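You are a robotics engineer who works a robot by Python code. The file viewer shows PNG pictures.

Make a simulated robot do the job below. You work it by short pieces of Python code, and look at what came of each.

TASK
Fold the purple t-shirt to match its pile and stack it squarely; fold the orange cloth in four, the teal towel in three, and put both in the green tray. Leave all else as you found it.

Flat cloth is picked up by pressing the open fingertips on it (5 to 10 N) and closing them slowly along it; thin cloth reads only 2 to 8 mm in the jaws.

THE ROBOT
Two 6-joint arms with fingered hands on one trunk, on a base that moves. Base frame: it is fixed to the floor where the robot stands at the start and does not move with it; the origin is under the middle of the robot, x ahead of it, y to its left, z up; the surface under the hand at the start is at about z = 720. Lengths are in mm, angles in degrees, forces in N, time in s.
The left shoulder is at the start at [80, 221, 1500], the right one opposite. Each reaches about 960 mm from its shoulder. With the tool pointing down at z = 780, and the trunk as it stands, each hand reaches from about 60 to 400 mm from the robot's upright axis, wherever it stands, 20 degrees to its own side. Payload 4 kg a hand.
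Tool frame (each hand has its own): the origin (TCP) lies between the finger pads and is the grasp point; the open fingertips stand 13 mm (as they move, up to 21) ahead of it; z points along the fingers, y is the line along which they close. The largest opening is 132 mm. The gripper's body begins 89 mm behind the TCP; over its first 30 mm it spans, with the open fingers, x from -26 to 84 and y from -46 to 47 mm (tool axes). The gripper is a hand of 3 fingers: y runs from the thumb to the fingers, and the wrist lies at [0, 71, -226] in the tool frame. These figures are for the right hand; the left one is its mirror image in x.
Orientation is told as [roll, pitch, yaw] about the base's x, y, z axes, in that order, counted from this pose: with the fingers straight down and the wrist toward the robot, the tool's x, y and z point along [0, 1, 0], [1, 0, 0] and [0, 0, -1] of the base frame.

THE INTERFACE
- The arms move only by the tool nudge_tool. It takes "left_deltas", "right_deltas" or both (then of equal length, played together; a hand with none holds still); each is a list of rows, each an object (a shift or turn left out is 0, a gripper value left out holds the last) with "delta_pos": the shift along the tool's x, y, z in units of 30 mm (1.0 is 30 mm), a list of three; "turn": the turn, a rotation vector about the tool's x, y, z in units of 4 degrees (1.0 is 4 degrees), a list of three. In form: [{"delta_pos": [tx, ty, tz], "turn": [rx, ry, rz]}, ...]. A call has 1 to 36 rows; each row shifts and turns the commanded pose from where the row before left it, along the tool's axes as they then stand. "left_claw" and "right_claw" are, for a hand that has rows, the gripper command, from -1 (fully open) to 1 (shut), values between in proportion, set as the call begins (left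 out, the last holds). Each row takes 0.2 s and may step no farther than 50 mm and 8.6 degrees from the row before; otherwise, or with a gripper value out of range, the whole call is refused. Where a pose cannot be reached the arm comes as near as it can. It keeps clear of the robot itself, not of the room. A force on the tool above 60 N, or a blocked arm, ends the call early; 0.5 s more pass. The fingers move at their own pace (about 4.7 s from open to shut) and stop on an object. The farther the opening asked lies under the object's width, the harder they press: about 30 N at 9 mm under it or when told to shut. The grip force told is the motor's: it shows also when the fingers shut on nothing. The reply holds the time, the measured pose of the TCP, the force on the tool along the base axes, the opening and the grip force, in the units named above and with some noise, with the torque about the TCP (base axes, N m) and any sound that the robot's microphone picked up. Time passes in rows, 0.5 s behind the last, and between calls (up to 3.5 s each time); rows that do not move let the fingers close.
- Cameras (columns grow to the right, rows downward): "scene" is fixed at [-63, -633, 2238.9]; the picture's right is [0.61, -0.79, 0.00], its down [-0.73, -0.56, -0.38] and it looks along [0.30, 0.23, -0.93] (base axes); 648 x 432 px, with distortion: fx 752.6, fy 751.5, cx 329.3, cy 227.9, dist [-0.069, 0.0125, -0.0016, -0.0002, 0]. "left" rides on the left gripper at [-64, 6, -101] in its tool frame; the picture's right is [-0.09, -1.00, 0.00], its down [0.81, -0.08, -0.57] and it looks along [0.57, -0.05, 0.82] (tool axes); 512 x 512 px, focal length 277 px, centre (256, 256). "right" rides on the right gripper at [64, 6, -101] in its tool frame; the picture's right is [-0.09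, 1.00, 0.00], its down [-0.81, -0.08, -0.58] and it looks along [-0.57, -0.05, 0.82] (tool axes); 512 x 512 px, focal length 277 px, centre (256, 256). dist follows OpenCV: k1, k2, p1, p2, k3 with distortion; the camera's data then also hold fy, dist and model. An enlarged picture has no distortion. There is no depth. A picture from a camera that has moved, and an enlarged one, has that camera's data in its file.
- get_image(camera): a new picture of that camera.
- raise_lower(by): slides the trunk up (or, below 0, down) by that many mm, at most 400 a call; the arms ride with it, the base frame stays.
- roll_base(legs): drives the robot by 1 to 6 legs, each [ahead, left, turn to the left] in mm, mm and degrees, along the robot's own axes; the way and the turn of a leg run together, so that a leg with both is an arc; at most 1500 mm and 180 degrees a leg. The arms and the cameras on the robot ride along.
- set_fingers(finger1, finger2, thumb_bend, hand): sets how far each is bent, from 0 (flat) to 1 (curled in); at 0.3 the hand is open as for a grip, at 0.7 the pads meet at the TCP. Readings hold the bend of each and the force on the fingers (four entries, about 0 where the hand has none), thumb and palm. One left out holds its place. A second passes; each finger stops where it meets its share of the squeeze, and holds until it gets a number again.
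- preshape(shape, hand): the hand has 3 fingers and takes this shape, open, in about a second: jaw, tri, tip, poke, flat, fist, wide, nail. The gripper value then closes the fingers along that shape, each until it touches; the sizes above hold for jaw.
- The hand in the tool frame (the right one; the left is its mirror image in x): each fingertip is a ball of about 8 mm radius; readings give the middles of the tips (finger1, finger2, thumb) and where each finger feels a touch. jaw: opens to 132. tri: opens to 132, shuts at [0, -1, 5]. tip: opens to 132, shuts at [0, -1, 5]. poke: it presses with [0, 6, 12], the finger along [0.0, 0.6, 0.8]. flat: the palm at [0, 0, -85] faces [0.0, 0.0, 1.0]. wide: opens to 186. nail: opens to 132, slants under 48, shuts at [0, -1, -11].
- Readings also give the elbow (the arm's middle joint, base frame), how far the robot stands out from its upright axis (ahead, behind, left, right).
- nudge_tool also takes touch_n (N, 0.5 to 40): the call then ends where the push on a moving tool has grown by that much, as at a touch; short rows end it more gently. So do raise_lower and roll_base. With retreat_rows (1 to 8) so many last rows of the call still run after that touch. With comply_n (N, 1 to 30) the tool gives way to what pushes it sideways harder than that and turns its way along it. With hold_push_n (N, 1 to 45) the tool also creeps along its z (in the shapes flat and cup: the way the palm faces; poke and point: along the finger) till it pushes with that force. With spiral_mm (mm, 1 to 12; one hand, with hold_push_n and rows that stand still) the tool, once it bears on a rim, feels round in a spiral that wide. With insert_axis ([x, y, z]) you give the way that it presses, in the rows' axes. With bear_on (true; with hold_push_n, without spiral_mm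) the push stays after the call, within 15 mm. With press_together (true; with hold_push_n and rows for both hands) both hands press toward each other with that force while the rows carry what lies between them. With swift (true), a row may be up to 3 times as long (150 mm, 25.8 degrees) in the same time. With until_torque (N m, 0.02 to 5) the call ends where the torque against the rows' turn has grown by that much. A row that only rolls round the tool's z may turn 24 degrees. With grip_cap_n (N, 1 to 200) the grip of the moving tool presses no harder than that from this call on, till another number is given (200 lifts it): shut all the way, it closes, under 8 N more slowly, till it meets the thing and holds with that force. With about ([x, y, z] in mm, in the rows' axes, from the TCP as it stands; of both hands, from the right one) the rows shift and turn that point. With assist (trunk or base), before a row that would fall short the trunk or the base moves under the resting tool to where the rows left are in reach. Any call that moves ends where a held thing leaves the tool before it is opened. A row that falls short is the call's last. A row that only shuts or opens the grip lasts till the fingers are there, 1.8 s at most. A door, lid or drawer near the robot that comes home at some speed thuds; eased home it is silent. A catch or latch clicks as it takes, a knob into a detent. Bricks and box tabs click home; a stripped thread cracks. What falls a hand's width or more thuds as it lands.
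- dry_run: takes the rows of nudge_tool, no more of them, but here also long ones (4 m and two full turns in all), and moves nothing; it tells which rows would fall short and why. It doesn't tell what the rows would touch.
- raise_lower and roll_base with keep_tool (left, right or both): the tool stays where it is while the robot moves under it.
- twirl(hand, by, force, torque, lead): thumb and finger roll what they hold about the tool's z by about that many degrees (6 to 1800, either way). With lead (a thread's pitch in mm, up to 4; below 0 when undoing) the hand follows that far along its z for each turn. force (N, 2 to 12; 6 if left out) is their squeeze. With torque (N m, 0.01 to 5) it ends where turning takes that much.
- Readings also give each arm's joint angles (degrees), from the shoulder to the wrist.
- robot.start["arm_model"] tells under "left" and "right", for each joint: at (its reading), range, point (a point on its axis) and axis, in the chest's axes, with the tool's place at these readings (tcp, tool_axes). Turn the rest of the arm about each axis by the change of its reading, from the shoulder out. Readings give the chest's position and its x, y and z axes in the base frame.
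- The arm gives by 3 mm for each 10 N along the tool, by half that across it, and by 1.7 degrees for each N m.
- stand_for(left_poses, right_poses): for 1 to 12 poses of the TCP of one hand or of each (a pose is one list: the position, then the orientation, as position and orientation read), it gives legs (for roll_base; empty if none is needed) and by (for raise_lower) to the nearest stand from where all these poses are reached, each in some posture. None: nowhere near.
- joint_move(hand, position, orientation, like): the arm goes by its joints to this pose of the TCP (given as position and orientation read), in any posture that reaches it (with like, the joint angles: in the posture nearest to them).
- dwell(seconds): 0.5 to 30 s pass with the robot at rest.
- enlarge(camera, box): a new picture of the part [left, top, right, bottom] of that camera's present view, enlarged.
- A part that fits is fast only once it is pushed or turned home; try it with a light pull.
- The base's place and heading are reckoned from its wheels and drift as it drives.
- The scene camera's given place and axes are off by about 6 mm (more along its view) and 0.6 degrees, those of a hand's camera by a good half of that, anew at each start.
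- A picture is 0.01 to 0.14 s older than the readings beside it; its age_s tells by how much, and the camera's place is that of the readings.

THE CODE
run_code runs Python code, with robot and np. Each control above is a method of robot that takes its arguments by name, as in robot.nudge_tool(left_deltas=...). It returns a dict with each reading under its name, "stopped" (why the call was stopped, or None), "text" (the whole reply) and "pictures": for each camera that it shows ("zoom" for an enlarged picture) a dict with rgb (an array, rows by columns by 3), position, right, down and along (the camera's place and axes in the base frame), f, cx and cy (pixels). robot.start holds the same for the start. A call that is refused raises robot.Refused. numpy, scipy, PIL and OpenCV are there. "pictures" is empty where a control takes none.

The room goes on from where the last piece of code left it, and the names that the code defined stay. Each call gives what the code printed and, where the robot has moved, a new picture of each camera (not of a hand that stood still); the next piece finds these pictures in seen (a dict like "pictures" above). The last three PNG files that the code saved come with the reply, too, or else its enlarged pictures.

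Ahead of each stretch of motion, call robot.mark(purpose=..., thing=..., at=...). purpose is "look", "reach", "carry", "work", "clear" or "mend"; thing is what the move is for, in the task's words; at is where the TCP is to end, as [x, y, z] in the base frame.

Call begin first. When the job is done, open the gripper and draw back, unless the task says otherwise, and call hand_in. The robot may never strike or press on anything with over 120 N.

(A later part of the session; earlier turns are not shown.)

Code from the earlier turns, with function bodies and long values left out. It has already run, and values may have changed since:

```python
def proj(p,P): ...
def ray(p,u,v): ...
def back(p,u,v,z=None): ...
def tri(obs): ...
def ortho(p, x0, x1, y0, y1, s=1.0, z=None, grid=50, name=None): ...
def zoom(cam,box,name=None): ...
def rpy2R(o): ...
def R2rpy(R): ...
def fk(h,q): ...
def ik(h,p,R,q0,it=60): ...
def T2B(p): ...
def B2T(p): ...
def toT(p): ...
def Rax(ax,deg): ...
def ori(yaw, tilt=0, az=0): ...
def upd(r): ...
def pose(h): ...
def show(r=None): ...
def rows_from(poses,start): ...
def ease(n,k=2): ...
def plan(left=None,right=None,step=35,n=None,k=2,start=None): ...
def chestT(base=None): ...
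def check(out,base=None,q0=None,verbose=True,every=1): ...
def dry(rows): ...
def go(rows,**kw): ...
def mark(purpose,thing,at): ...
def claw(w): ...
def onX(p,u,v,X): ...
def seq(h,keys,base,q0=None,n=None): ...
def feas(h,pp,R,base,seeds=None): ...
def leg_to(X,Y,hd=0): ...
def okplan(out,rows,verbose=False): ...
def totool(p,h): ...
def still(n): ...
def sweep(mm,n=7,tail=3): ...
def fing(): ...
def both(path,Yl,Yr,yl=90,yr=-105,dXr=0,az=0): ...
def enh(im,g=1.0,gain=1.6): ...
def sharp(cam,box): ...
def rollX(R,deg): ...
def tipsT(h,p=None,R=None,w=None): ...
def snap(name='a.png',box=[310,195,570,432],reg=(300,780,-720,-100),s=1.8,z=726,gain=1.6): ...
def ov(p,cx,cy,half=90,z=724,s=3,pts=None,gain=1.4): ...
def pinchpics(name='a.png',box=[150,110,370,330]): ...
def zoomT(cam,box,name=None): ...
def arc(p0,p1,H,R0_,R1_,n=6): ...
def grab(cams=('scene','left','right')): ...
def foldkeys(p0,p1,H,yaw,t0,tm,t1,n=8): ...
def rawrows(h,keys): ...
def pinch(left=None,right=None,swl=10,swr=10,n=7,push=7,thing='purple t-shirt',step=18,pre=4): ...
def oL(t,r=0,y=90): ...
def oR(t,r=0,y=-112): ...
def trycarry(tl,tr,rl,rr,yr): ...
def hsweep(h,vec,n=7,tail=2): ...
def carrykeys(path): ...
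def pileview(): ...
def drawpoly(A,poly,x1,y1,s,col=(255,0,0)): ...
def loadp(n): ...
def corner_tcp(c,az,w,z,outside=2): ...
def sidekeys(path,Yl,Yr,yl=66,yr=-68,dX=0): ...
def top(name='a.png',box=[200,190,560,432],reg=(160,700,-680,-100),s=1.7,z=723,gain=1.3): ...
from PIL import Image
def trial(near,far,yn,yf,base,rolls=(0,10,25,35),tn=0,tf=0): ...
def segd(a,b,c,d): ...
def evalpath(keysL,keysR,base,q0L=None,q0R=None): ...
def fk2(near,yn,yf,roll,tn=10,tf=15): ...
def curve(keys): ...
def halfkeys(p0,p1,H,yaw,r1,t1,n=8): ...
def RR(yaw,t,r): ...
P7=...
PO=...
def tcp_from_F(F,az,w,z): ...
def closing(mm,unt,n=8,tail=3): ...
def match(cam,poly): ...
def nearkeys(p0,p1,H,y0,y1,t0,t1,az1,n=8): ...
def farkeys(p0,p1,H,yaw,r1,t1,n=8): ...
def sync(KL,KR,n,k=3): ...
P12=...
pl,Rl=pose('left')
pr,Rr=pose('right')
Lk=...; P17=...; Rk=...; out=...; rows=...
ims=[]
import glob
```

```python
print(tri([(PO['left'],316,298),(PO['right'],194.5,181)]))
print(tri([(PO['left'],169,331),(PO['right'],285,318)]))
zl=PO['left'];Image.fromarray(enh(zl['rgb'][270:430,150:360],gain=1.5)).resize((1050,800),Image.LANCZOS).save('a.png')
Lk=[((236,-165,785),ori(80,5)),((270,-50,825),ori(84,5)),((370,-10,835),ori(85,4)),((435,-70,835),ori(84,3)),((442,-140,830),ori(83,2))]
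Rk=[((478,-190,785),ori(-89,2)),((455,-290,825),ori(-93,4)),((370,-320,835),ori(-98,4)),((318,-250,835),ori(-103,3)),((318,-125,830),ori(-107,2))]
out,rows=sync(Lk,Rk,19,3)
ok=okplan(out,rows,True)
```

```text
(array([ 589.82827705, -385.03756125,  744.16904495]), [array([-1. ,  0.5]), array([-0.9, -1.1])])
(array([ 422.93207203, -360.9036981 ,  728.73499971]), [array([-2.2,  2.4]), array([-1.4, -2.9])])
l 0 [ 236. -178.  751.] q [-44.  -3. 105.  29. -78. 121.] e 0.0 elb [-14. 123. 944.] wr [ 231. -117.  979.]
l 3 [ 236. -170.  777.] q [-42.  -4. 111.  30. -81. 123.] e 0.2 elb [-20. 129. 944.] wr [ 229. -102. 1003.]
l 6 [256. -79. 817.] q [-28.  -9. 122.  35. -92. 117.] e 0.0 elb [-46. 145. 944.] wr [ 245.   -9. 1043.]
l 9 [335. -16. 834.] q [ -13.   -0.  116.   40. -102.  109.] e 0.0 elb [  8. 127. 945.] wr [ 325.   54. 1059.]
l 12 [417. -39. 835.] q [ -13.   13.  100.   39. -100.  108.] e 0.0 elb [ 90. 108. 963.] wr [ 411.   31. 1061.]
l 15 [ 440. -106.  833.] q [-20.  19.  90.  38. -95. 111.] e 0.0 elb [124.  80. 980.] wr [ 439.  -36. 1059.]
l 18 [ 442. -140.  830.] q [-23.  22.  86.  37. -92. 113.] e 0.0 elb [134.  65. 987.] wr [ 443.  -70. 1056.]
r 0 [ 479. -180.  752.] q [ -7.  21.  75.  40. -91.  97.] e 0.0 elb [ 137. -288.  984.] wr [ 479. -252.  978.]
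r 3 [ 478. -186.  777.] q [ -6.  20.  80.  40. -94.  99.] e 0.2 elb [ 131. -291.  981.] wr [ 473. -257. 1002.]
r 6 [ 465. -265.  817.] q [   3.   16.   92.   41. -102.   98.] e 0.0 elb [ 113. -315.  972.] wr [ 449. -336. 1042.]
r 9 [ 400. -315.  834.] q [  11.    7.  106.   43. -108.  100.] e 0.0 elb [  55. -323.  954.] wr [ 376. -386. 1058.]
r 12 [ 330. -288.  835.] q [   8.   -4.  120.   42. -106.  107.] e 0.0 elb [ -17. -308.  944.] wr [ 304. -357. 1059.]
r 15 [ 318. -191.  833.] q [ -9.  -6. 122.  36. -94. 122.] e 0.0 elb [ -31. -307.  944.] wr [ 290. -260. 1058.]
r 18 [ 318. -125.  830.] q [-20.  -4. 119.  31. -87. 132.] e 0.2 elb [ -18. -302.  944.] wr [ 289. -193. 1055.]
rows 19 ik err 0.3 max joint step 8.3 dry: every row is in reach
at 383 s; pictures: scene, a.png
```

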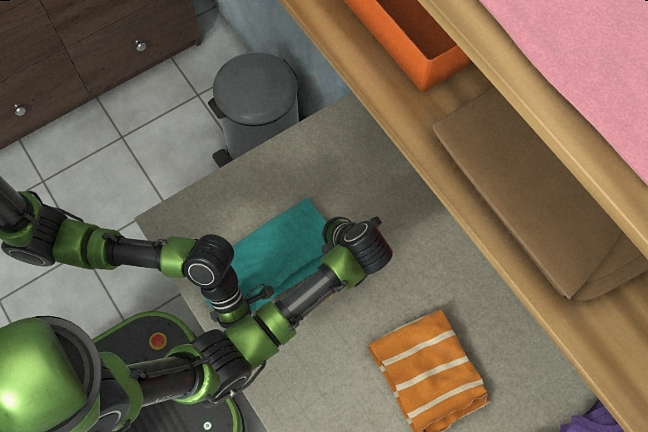

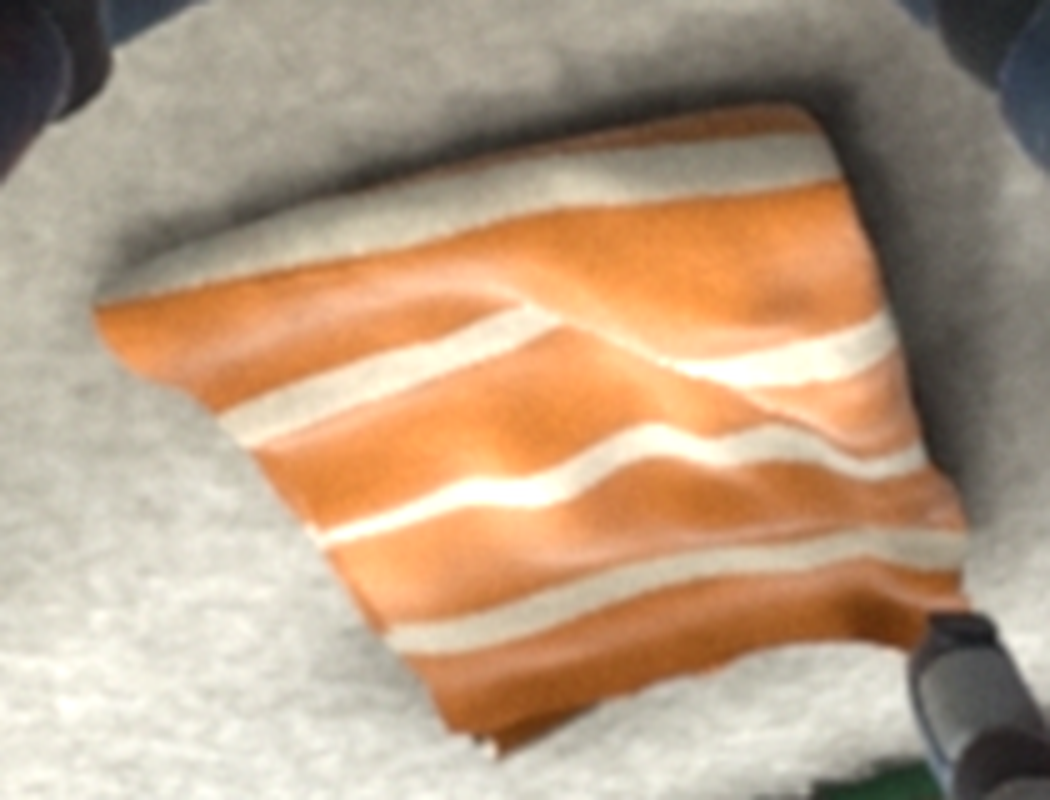

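```python
if ok:
    mark('reach','orange cloth',(572,-400,830))
    r=go(rows,left_claw=claw(42),right_claw=claw(42))
    l1=leg_to(-105,-250,-0.3); l2=[130,-93,0]
    r=upd(robot.roll_base(legs=[l1,l2])); show(r); print(r['stopped'])
    P18=grab()
    Image.fromarray(enh(np.hstack([P18['left']['rgb'],P18['right']['rgb']]),gain=1.3)).resize((1536,768),Image.LANCZOS).save('h.png')
    top('a.png',box=[120,110,400,380],reg=(140,560,-250,190),s=2.2,z=730,gain=1.5)
    Image.fromarray(np.hstack([ov(P18['left'],530,-400,half=90,z=735,s=3),ov(P18['right'],460,-390,half=90,z=728,s=3)])).save('b.png')
```

```text
Traceback (most recent call last):
  File "code139", line 3, in <module>
    r=go(rows,left_claw=claw(42),right_claw=claw(42))
  File "code6", line 77, in go
    r=upd(robot.nudge_tool(**{h+'_deltas':v[i:i+36] for h,v in rows.items()},**kw))
          ~~~~~~~~~~~~~~~~^^^^^^^^^^^^^^^^^^^^^^^^^^^^^^^^^^^^^^^^^^^^^^^^^^^^^^^^
Refused: row 7 steps farther than a row can; nothing moved
at 383 s; pictures: scene
```

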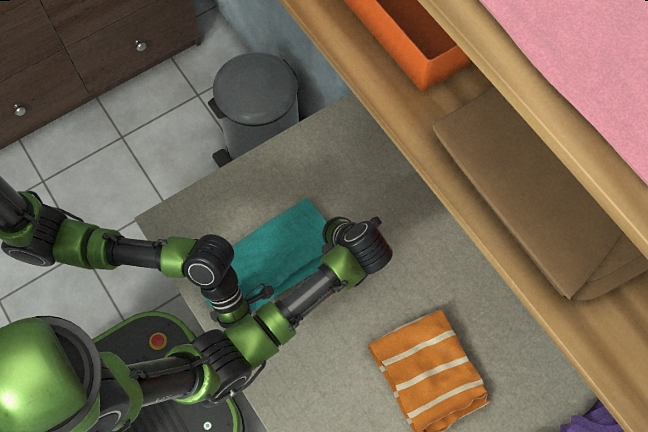

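```python
out,rows=plan(left=Lk,right=Rk,step=32,k=3)
if okplan(out,rows):
    mark('reach','orange cloth',(572,-400,830))
    r=go(rows,left_claw=claw(42),right_claw=claw(42))
    l1=leg_to(-105,-250,-0.3); l2=[130,-93,0]
    r=upd(robot.roll_base(legs=[l1,l2])); show(r); print(r['stopped'])
    P18=grab()
    Image.fromarray(enh(np.hstack([P18['left']['rgb'],P18['right']['rgb']]),gain=1.3)).resize((1536,768),Image.LANCZOS).save('h.png')
    top('a.png',box=[120,110,400,380],reg=(140,560,-250,190),s=2.2,z=730,gain=1.5)
    Image.fromarray(np.hstack([ov(P18['left'],530,-400,half=90,z=735,s=3),ov(P18['right'],460,-390,half=90,z=728,s=3)])).save('b.png')
```

```text
rows 18 ik err 0.1 max joint step 6.4 dry: every row is in reach
left [ 442.1 -140.   829.3] rpy [-2.   0.  82.9] F [ 0.4  0.1 -0.6] w 41.4 gf 0.1 q [-23.0, 21.3, 0.0, 86.9, 37.6, -92.4, 112.5]
right [ 317.7 -124.9  829.9] rpy [   1.9    0.4 -106.9] F [ 0.2 -0.5 -0.5] w 41.9 gf 0.0 q [-20.6, -4.0, 0.0, 119.3, 30.1, -87.3, 132.6]
base [-105.5  -84.8] -0.3 chest z 1320.5 t 387.1
left [ 573.6 -400.3  829.7] rpy [-2.  -0.1 83.3] F [ 0.2  1.  -1.2] w 41.4 gf 0.0 q [-23.0, 21.4, 0.0, 86.9, 37.4, -92.5, 112.6]
right [ 449.2 -386.9  829.8] rpy [   2.     0.4 -106.5] F [-0.3 -0.2 -0.3] w 41.9 gf 0.0 q [-20.6, -4.1, 0.0, 119.3, 30.1, -87.2, 132.6]
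base [  24.4 -352.7] 0.1 chest z 1320.5 t 390.4
None
at 390 s; pictures: scene, right, left, h.png, a.png, b.png
```

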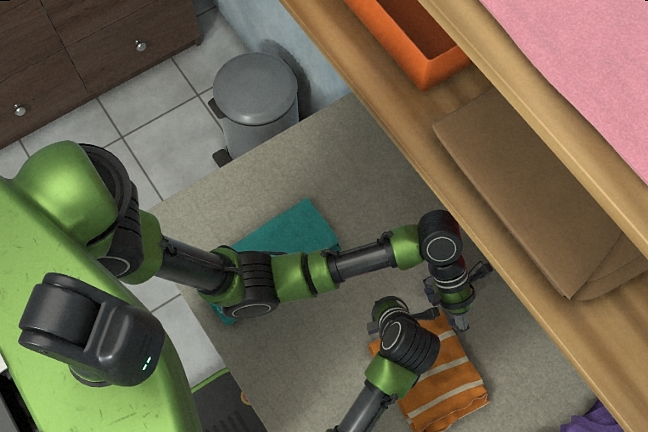

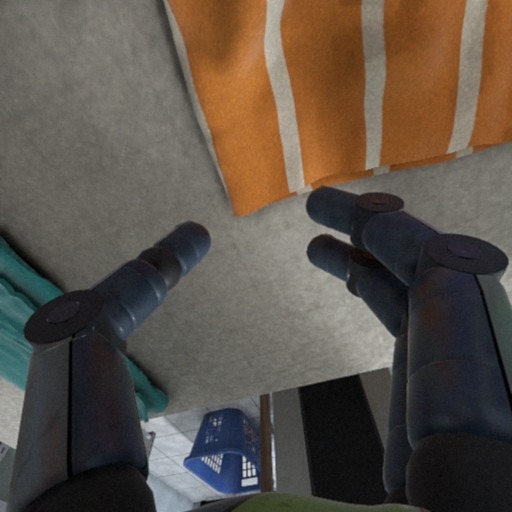

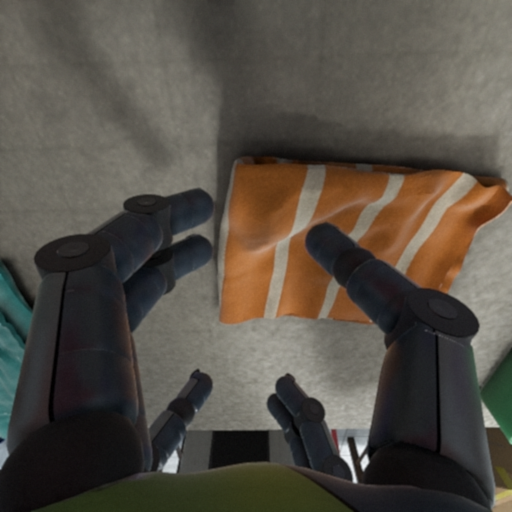

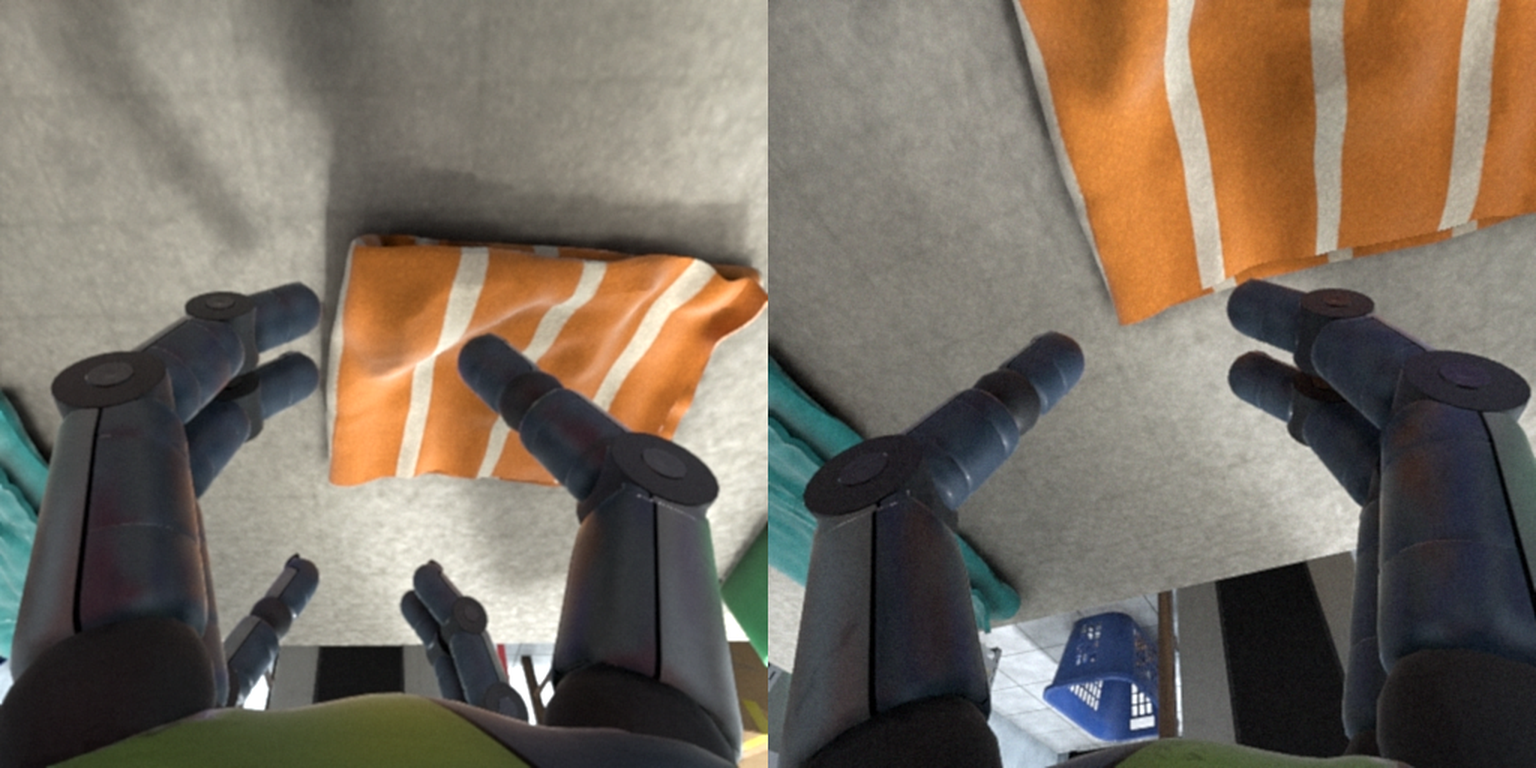

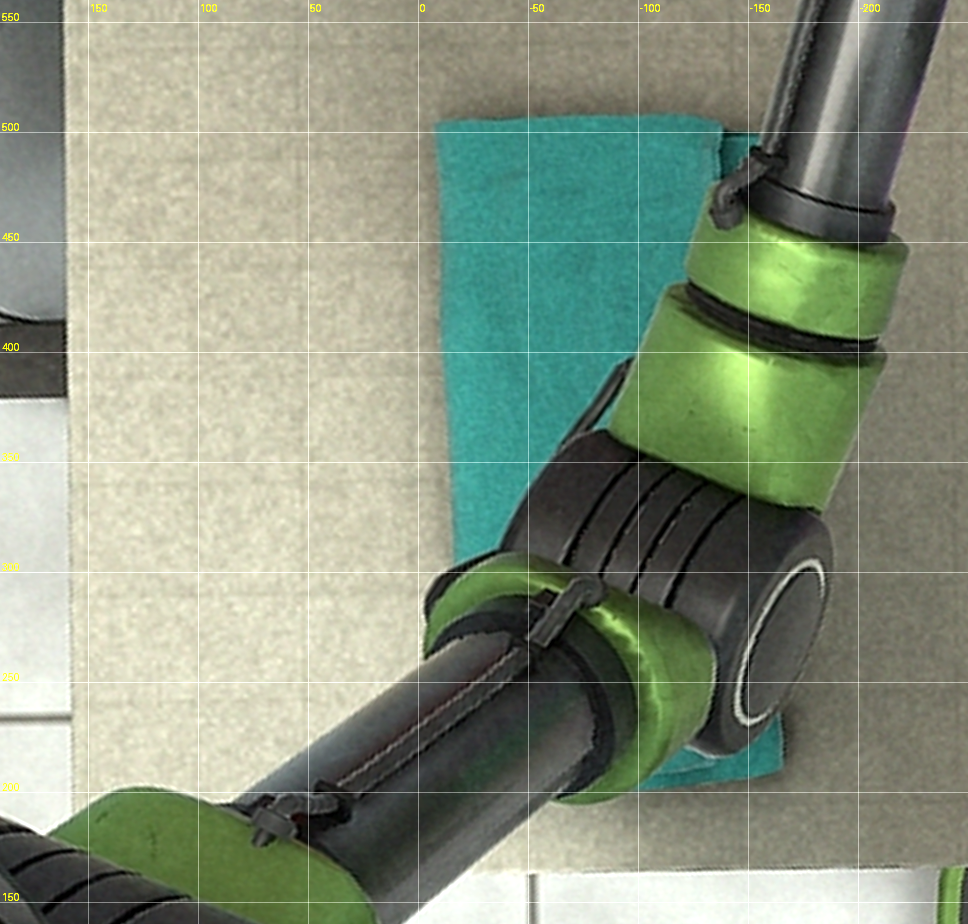

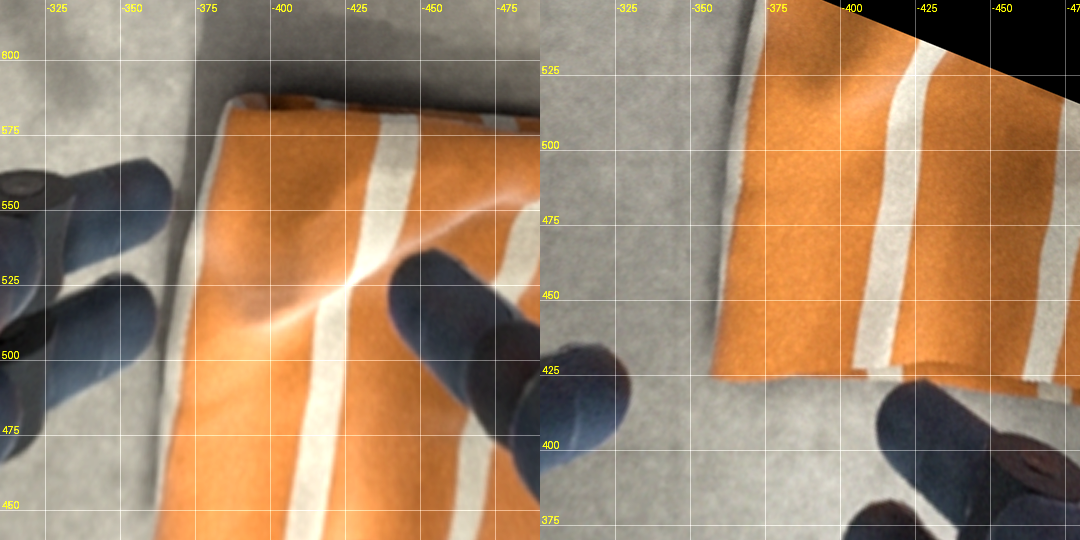

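```python
RL=ori(82,2.8,-98);RRr=ori(-105,2.8,-105)
out,rows=plan(left=[((572,-400,780),RL),((572,-400,743),RL)],right=[((452,-379,780),RRr),((452,-379,743),RRr)],step=16,k=2)
print(tipsT('left',*out['left'][-1]).round(1),tipsT('right',*out['right'][-1]).round(1))
if okplan(out,rows):
    mark('reach','orange cloth',(452,-379,736))
    r=go(rows)
    r=go({h:still(5) for h in('left','right')},hold_push_n=7)
    fing()
    pinchpics('a.png',[110,90,410,390])
```

```text
[[ 588.2 -373.8  737.2]
 [ 565.  -369.8  737.1]
 [ 568.  -430.5  739.7]] [[ 456.2 -408.8  740.3]
 [ 432.4 -404.4  738.7]
 [ 459.9 -349.9  737.9]]
rows 8 ik err 0.3 max joint step 2.7 dry: every row is in reach
left [ 571.7 -400.1  742.9] rpy [ 0.   2.8 82. ] F [-0.1 -0.3 -0.1] w 41.4 gf 0.0 q [-21.6, 20.9, 0.0, 72.5, 41.7, -83.3, 102.2]
right [ 451.6 -379.5  742.8] rpy [   0.   -3. -105.] F [ 0.3 -0.6  0.3] w 41.9 gf 0.1 q [-22.4, -3.6, 0.0, 104.8, 29.2, -78.1, 127.2]
base [  24.3 -352.7] 0.1 chest z 1320.5 t 392.4
left [ 572.3 -400.5  735.6] rpy [-0.2  2.6 82. ] F [-0.4  1.8  8. ] w 42.3 gf 0.3 q [-21.6, 21.2, 0.0, 70.7, 41.6, -82.0, 101.3]
right [ 452.  -379.1  735.6] rpy [   0.2   -3.1 -105. ] F [ 0.3 -1.2  8.6] w 42.8 gf 0.1 q [-22.4, -3.5, 0.0, 103.3, 29.2, -76.9, 126.5]
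base [  24.3 -352.7] 0.1 chest z 1320.8 t 393.7
left [3.8, 2.6, 0.0, 0.0, 0.0, 0.0] [[-12.4, 28.4, 4.4], [11.1, 29.2, 4.5], [-0.3, -30.6, 4.8]] [[-11.3, 29.1, 13.8], [13.2, 29.0, 13.7], None]
right [0.1, 0.0, 0.0, 0.0, 2.3, 0.1] [[11.3, 29.4, 3.8], [-12.3, 29.4, 5.7], [0.1, -30.4, 3.6]] [None, None, [-0.6, -32.0, 13.9]]
at 394 s; pictures: scene, right, left, a.png
```

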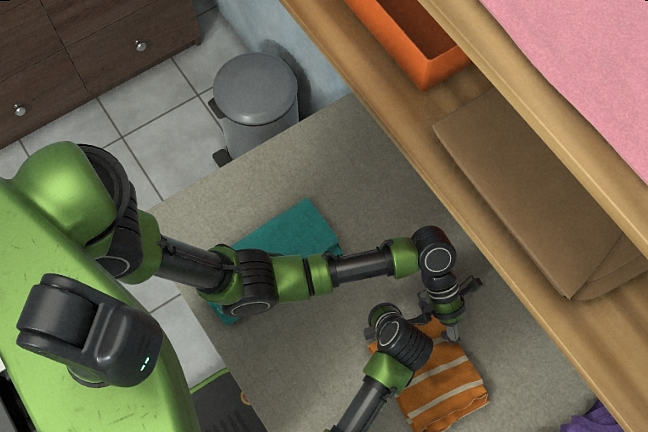

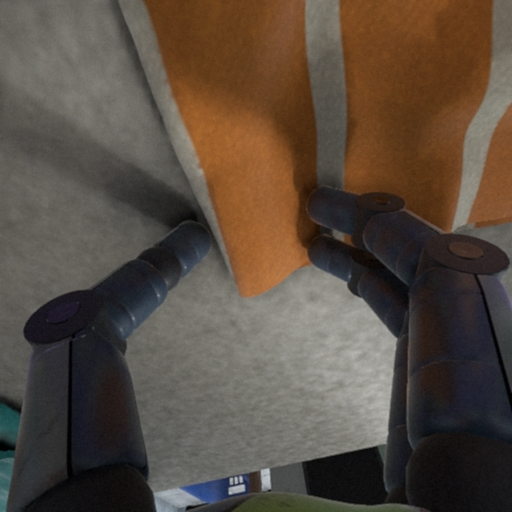

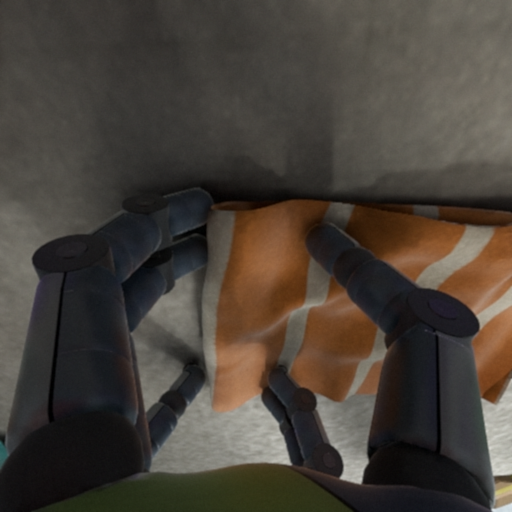

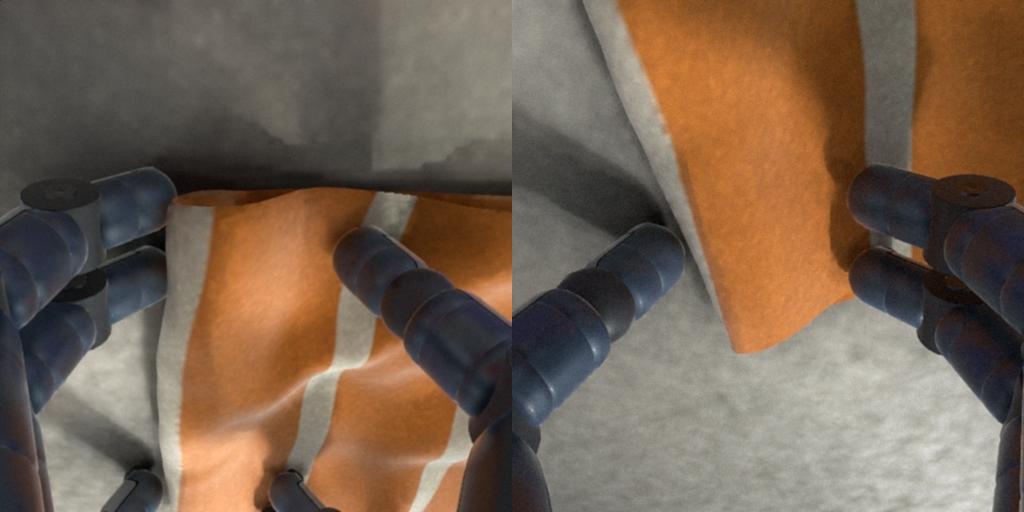

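```python
mark('reach','orange cloth',(448,-393,735))
r=go({'left':sweep(15,8,4),'right':sweep(-15,8,4)},hold_push_n=6,left_claw=1,right_claw=1)
fing()
pinchpics('a.png',[110,90,410,390])
```

```text
left [ 570.9 -415.6  735.4] rpy [-0.1  2.9 81.9] F [-2.1  1.4  4.7] w 1.3 gf 29.5 q [-23.1, 21.9, 0.0, 69.6, 41.7, -80.9, 102.1]
right [ 448.9 -393.7  737. ] rpy [   0.2   -2.9 -105.1] F [2.3 0.3 3.7] w 0.0 gf 30.4 q [-20.4, -4.9, 0.0, 105.1, 30.0, -78.1, 124.9]
base [  24.3 -352.7] 0.1 chest z 1320.5 t 396.8
left [0.1, 0.0, 0.1, 0.0, 0.0, 0.1] [[-11.7, 0.2, 5.3], [12.4, 4.4, 4.5], [-0.3, -13.2, 3.8]] [[-11.3, 29.1, 13.8], [13.2, 29.0, 13.7], None]
right [0.0, 0.0, 0.1, 0.0, 0.1, 0.1] [[12.4, 6.4, 5.6], [-12.3, 8.6, 4.9], [-0.5, -10.8, 4.7]] [None, None, [-0.6, -32.0, 13.9]]
at 397 s; pictures: scene, right, left, a.png
```

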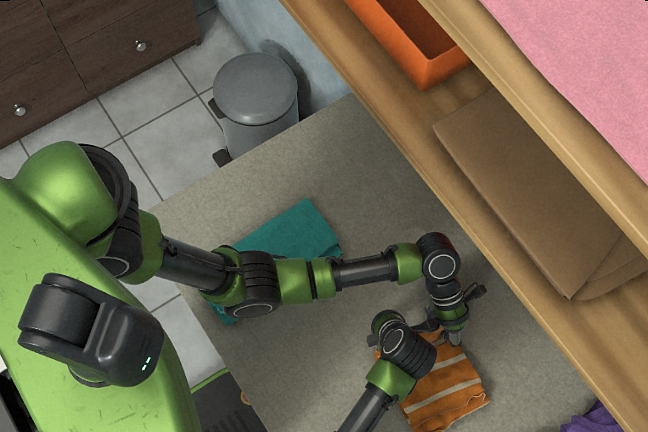

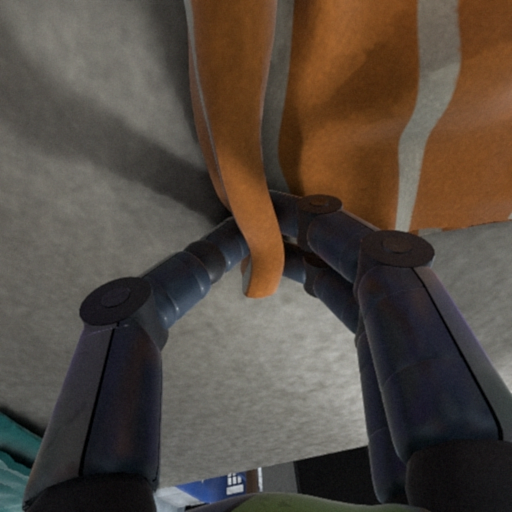

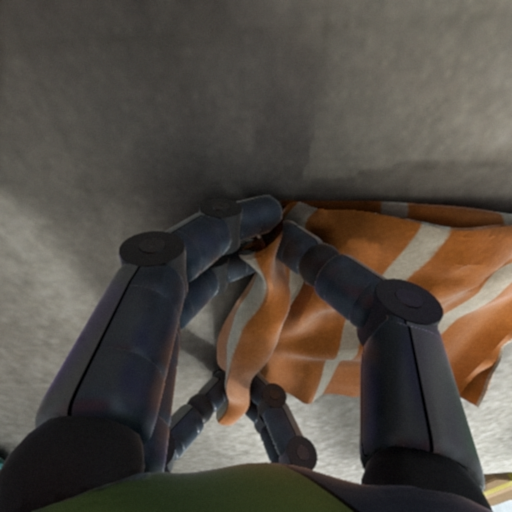

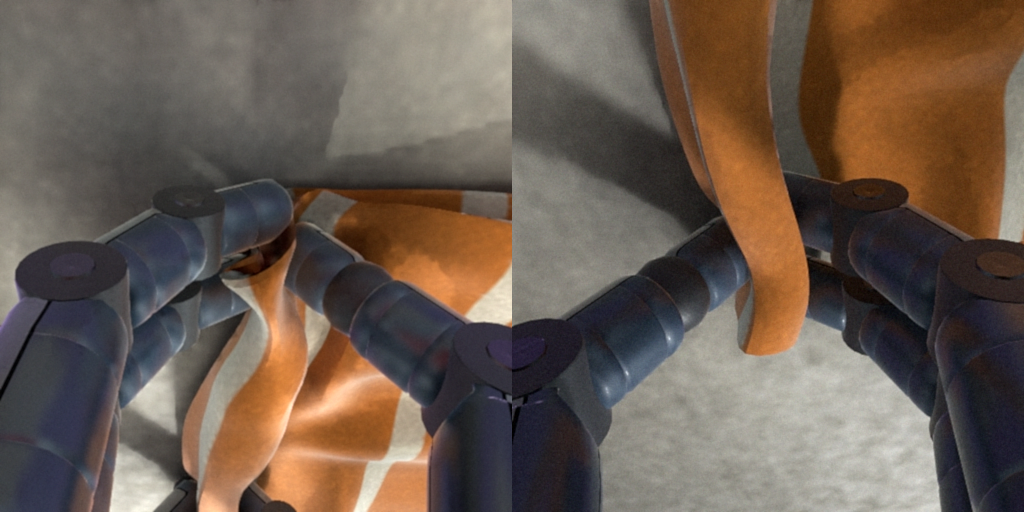

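```python
Lk=[((570,-420,775),ori(83,2)),((563,-455,860),ori(84,6)),((550,-515,970),ori(86,13))]
Rk=[((448,-399,777),ori(-104,2)),((441,-438,864),ori(-103,6)),((427,-504,978),ori(-102,13))]
out,rows=plan(left=Lk,right=Rk,step=22,k=3)
if okplan(out,rows,True):
    mark('carry','orange cloth',(483,-915,750))
    r=go(rows)
    P19=grab()
    Image.fromarray(enh(np.hstack([P19['left']['rgb'],P19['right']['rgb']]),gain=1.3)).resize((1536,768),Image.LANCZOS).save('h.png')
    z=zoomT('scene',[330,230,560,432],'a.png')
```

```text
l 0 [ 571. -416.  740.] q [-23.  22.  70.  41. -81. 103.] e 0.0 elb [ 266. -200.  988.] wr [ 581. -336.  963.]
l 3 [ 570. -422.  784.] q [-26.  22.  79.  37. -85. 109.] e 0.0 elb [ 259. -204.  986.] wr [ 569. -352. 1010.]
l 6 [ 565. -445.  839.] q [-29.  22.  87.  34. -88. 116.] e 0.0 elb [ 259. -214.  988.] wr [ 553. -375. 1065.]
l 9 [ 560. -471.  893.] q [-32.  24.  93.  31. -91. 122.] e 0.0 elb [ 263. -229.  994.] wr [ 535. -401. 1117.]
l 12 [ 553. -500.  945.] q [-36.  27.  97.  27. -93. 127.] e 0.0 elb [ 269. -250. 1005.] wr [ 515. -429. 1167.]
l 15 [ 550. -515.  970.] q [-38.  29.  98.  25. -94. 129.] e 0.0 elb [ 273. -263. 1012.] wr [ 504. -444. 1191.]
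r 0 [ 449. -394.  742.] q [-20.  -5. 106.  31. -79. 124.] e 0.0 elb [ 109. -569.  944.] wr [ 431. -452.  971.]
r 3 [ 448. -402.  788.] q [-18.  -6. 114.  33. -83. 124.] e 0.0 elb [  99. -572.  944.] wr [ 421. -470. 1012.]
r 6 [ 443. -427.  844.] q [-14.  -7. 124.  34. -92. 124.] e 0.0 elb [  95. -573.  944.] wr [ 407. -496. 1067.]
r 9 [ 437. -456.  899.] q [  -9.   -7.  134.   36. -100.  124.] e 0.0 elb [  98. -572.  944.] wr [ 390. -525. 1120.]
r 12 [ 431. -487.  952.] q [  -3.   -4.  142.   40. -109.  124.] e 0.0 elb [ 113. -570.  944.] wr [ 372. -556. 1170.]
r 15 [ 427. -504.  978.] q [   1.   -2.  145.   43. -113.  125.] e 0.1 elb [ 125. -571.  945.] wr [ 362. -573. 1195.]
rows 16 ik err 0.3 max joint step 3.6 dry: every row is in reach
left [ 549.2 -516.7  966.8] rpy [-12.5  -1.1  86.2] F [-1.2  1.3 -1.3] w 1.9 gf 30.1 q [-38.4, 28.8, 0.0, 98.8, 25.1, -94.1, 129.4]
right [ 427.4 -505.8  975.6] rpy [  12.4    2.7 -101.5] F [ 0.9 -1.  -1.9] w 0.0 gf 30.4 q [0.5, -2.7, 0.0, 145.5, 43.5, -113.2, 125.2]
base [  24.3 -352.7] 0.1 chest z 1320.5 t 400.6
at 401 s; pictures: scene, right, left, h.png, a.png
```

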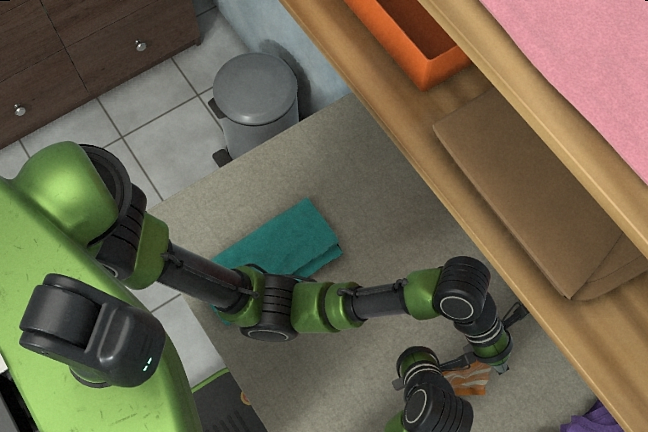

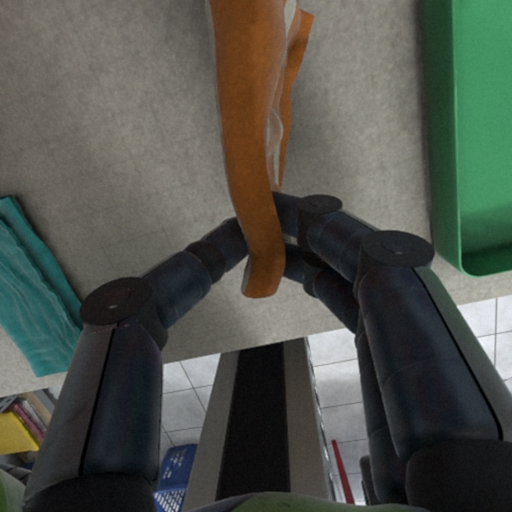

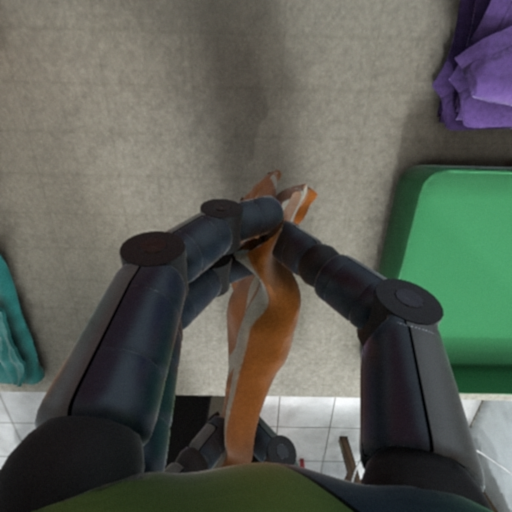

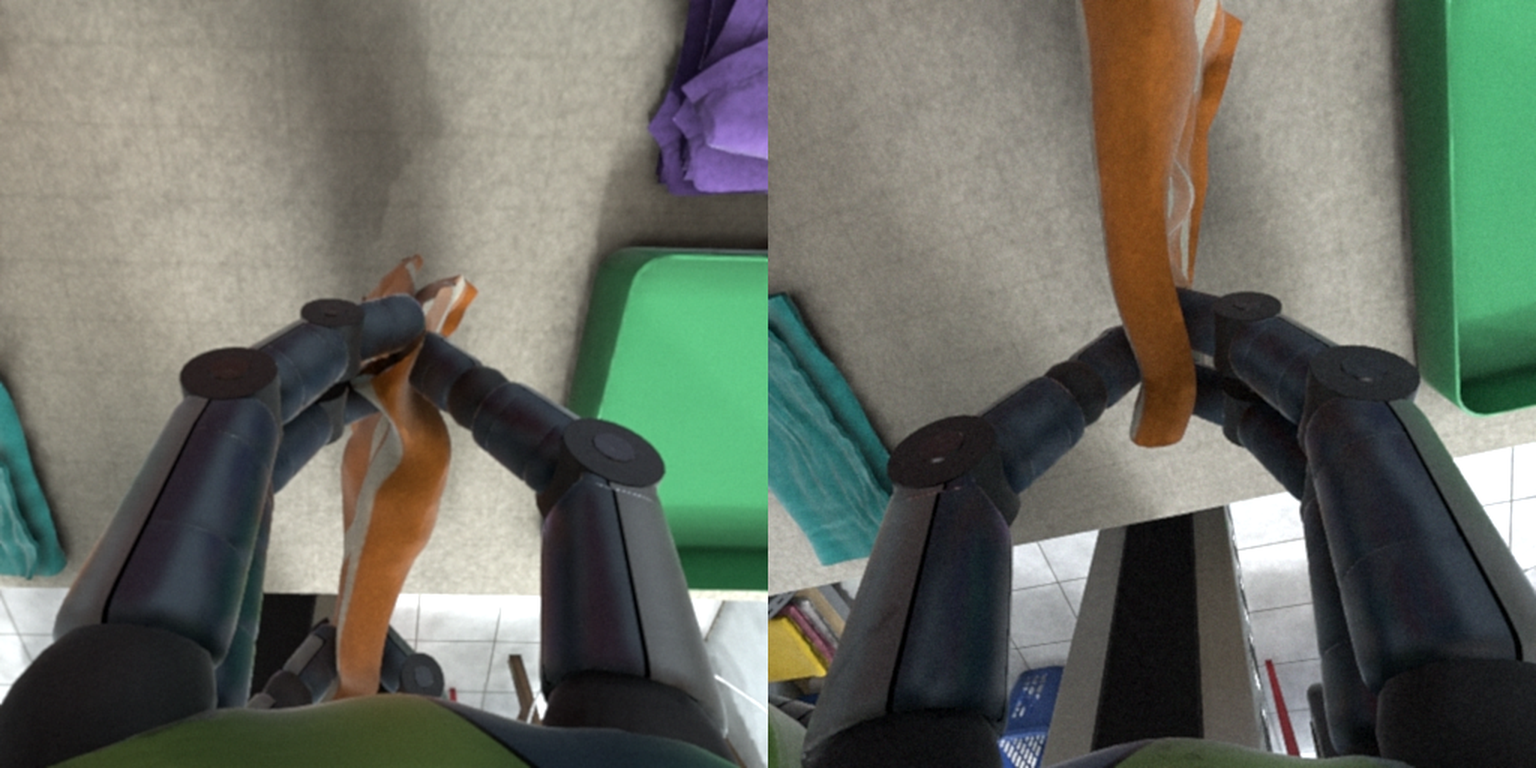

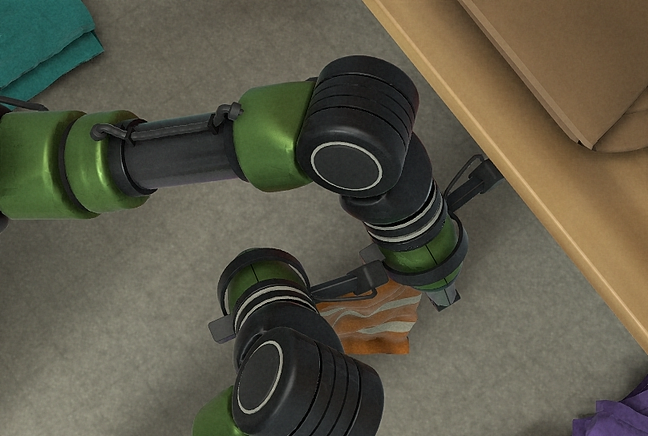

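```python
X_,e_=tri([(P19['left'],317,193),(P19['right'],313,15)]);print(X_,e_)
if X_[2]>782:
    r=upd(robot.roll_base(legs=[leg_to(-40,-775,0)])); show(r); print(r['stopped'])
    P20=grab()
    Image.fromarray(enh(np.hstack([P20['left']['rgb'],P20['right']['rgb']]),gain=1.1)).resize((1536,768),Image.LANCZOS).save('h.png')
    Image.fromarray(np.hstack([enh(ortho(P20['left'],220,860,-1160,-640,1.2,z=zz,grid=50),gain=1.2) for zz in(724,772)])).save('a.png')
    Image.fromarray(np.hstack([enh(ortho(P20['right'],220,620,-1160,-640,1.2,z=zz,grid=50),gain=1.2) for zz in(724,772)])).save('b.png')
```

```text
[ 545.15734863 -576.95012465  804.80411543] [array([-0.1,  0. ]), array([ 0.1, -0.1])]
left [ 488.  -944.4  966.8] rpy [-12.8  -1.   86.3] F [-1.4  0.9 -1. ] w 1.9 gf 30.0 q [-38.3, 28.7, 0.0, 99.1, 25.1, -94.0, 129.2]
right [ 366.  -934.6  975.5] rpy [  12.3    2.7 -101.4] F [ 1.  -0.8 -1.5] w 0.0 gf 29.9 q [0.5, -2.7, 0.0, 145.5, 43.5, -113.2, 125.2]
base [ -38.2 -782.3] 0.2 chest z 1320.5 t 404.5
None
at 405 s; pictures: scene, right, left, h.png, a.png, b.png
```

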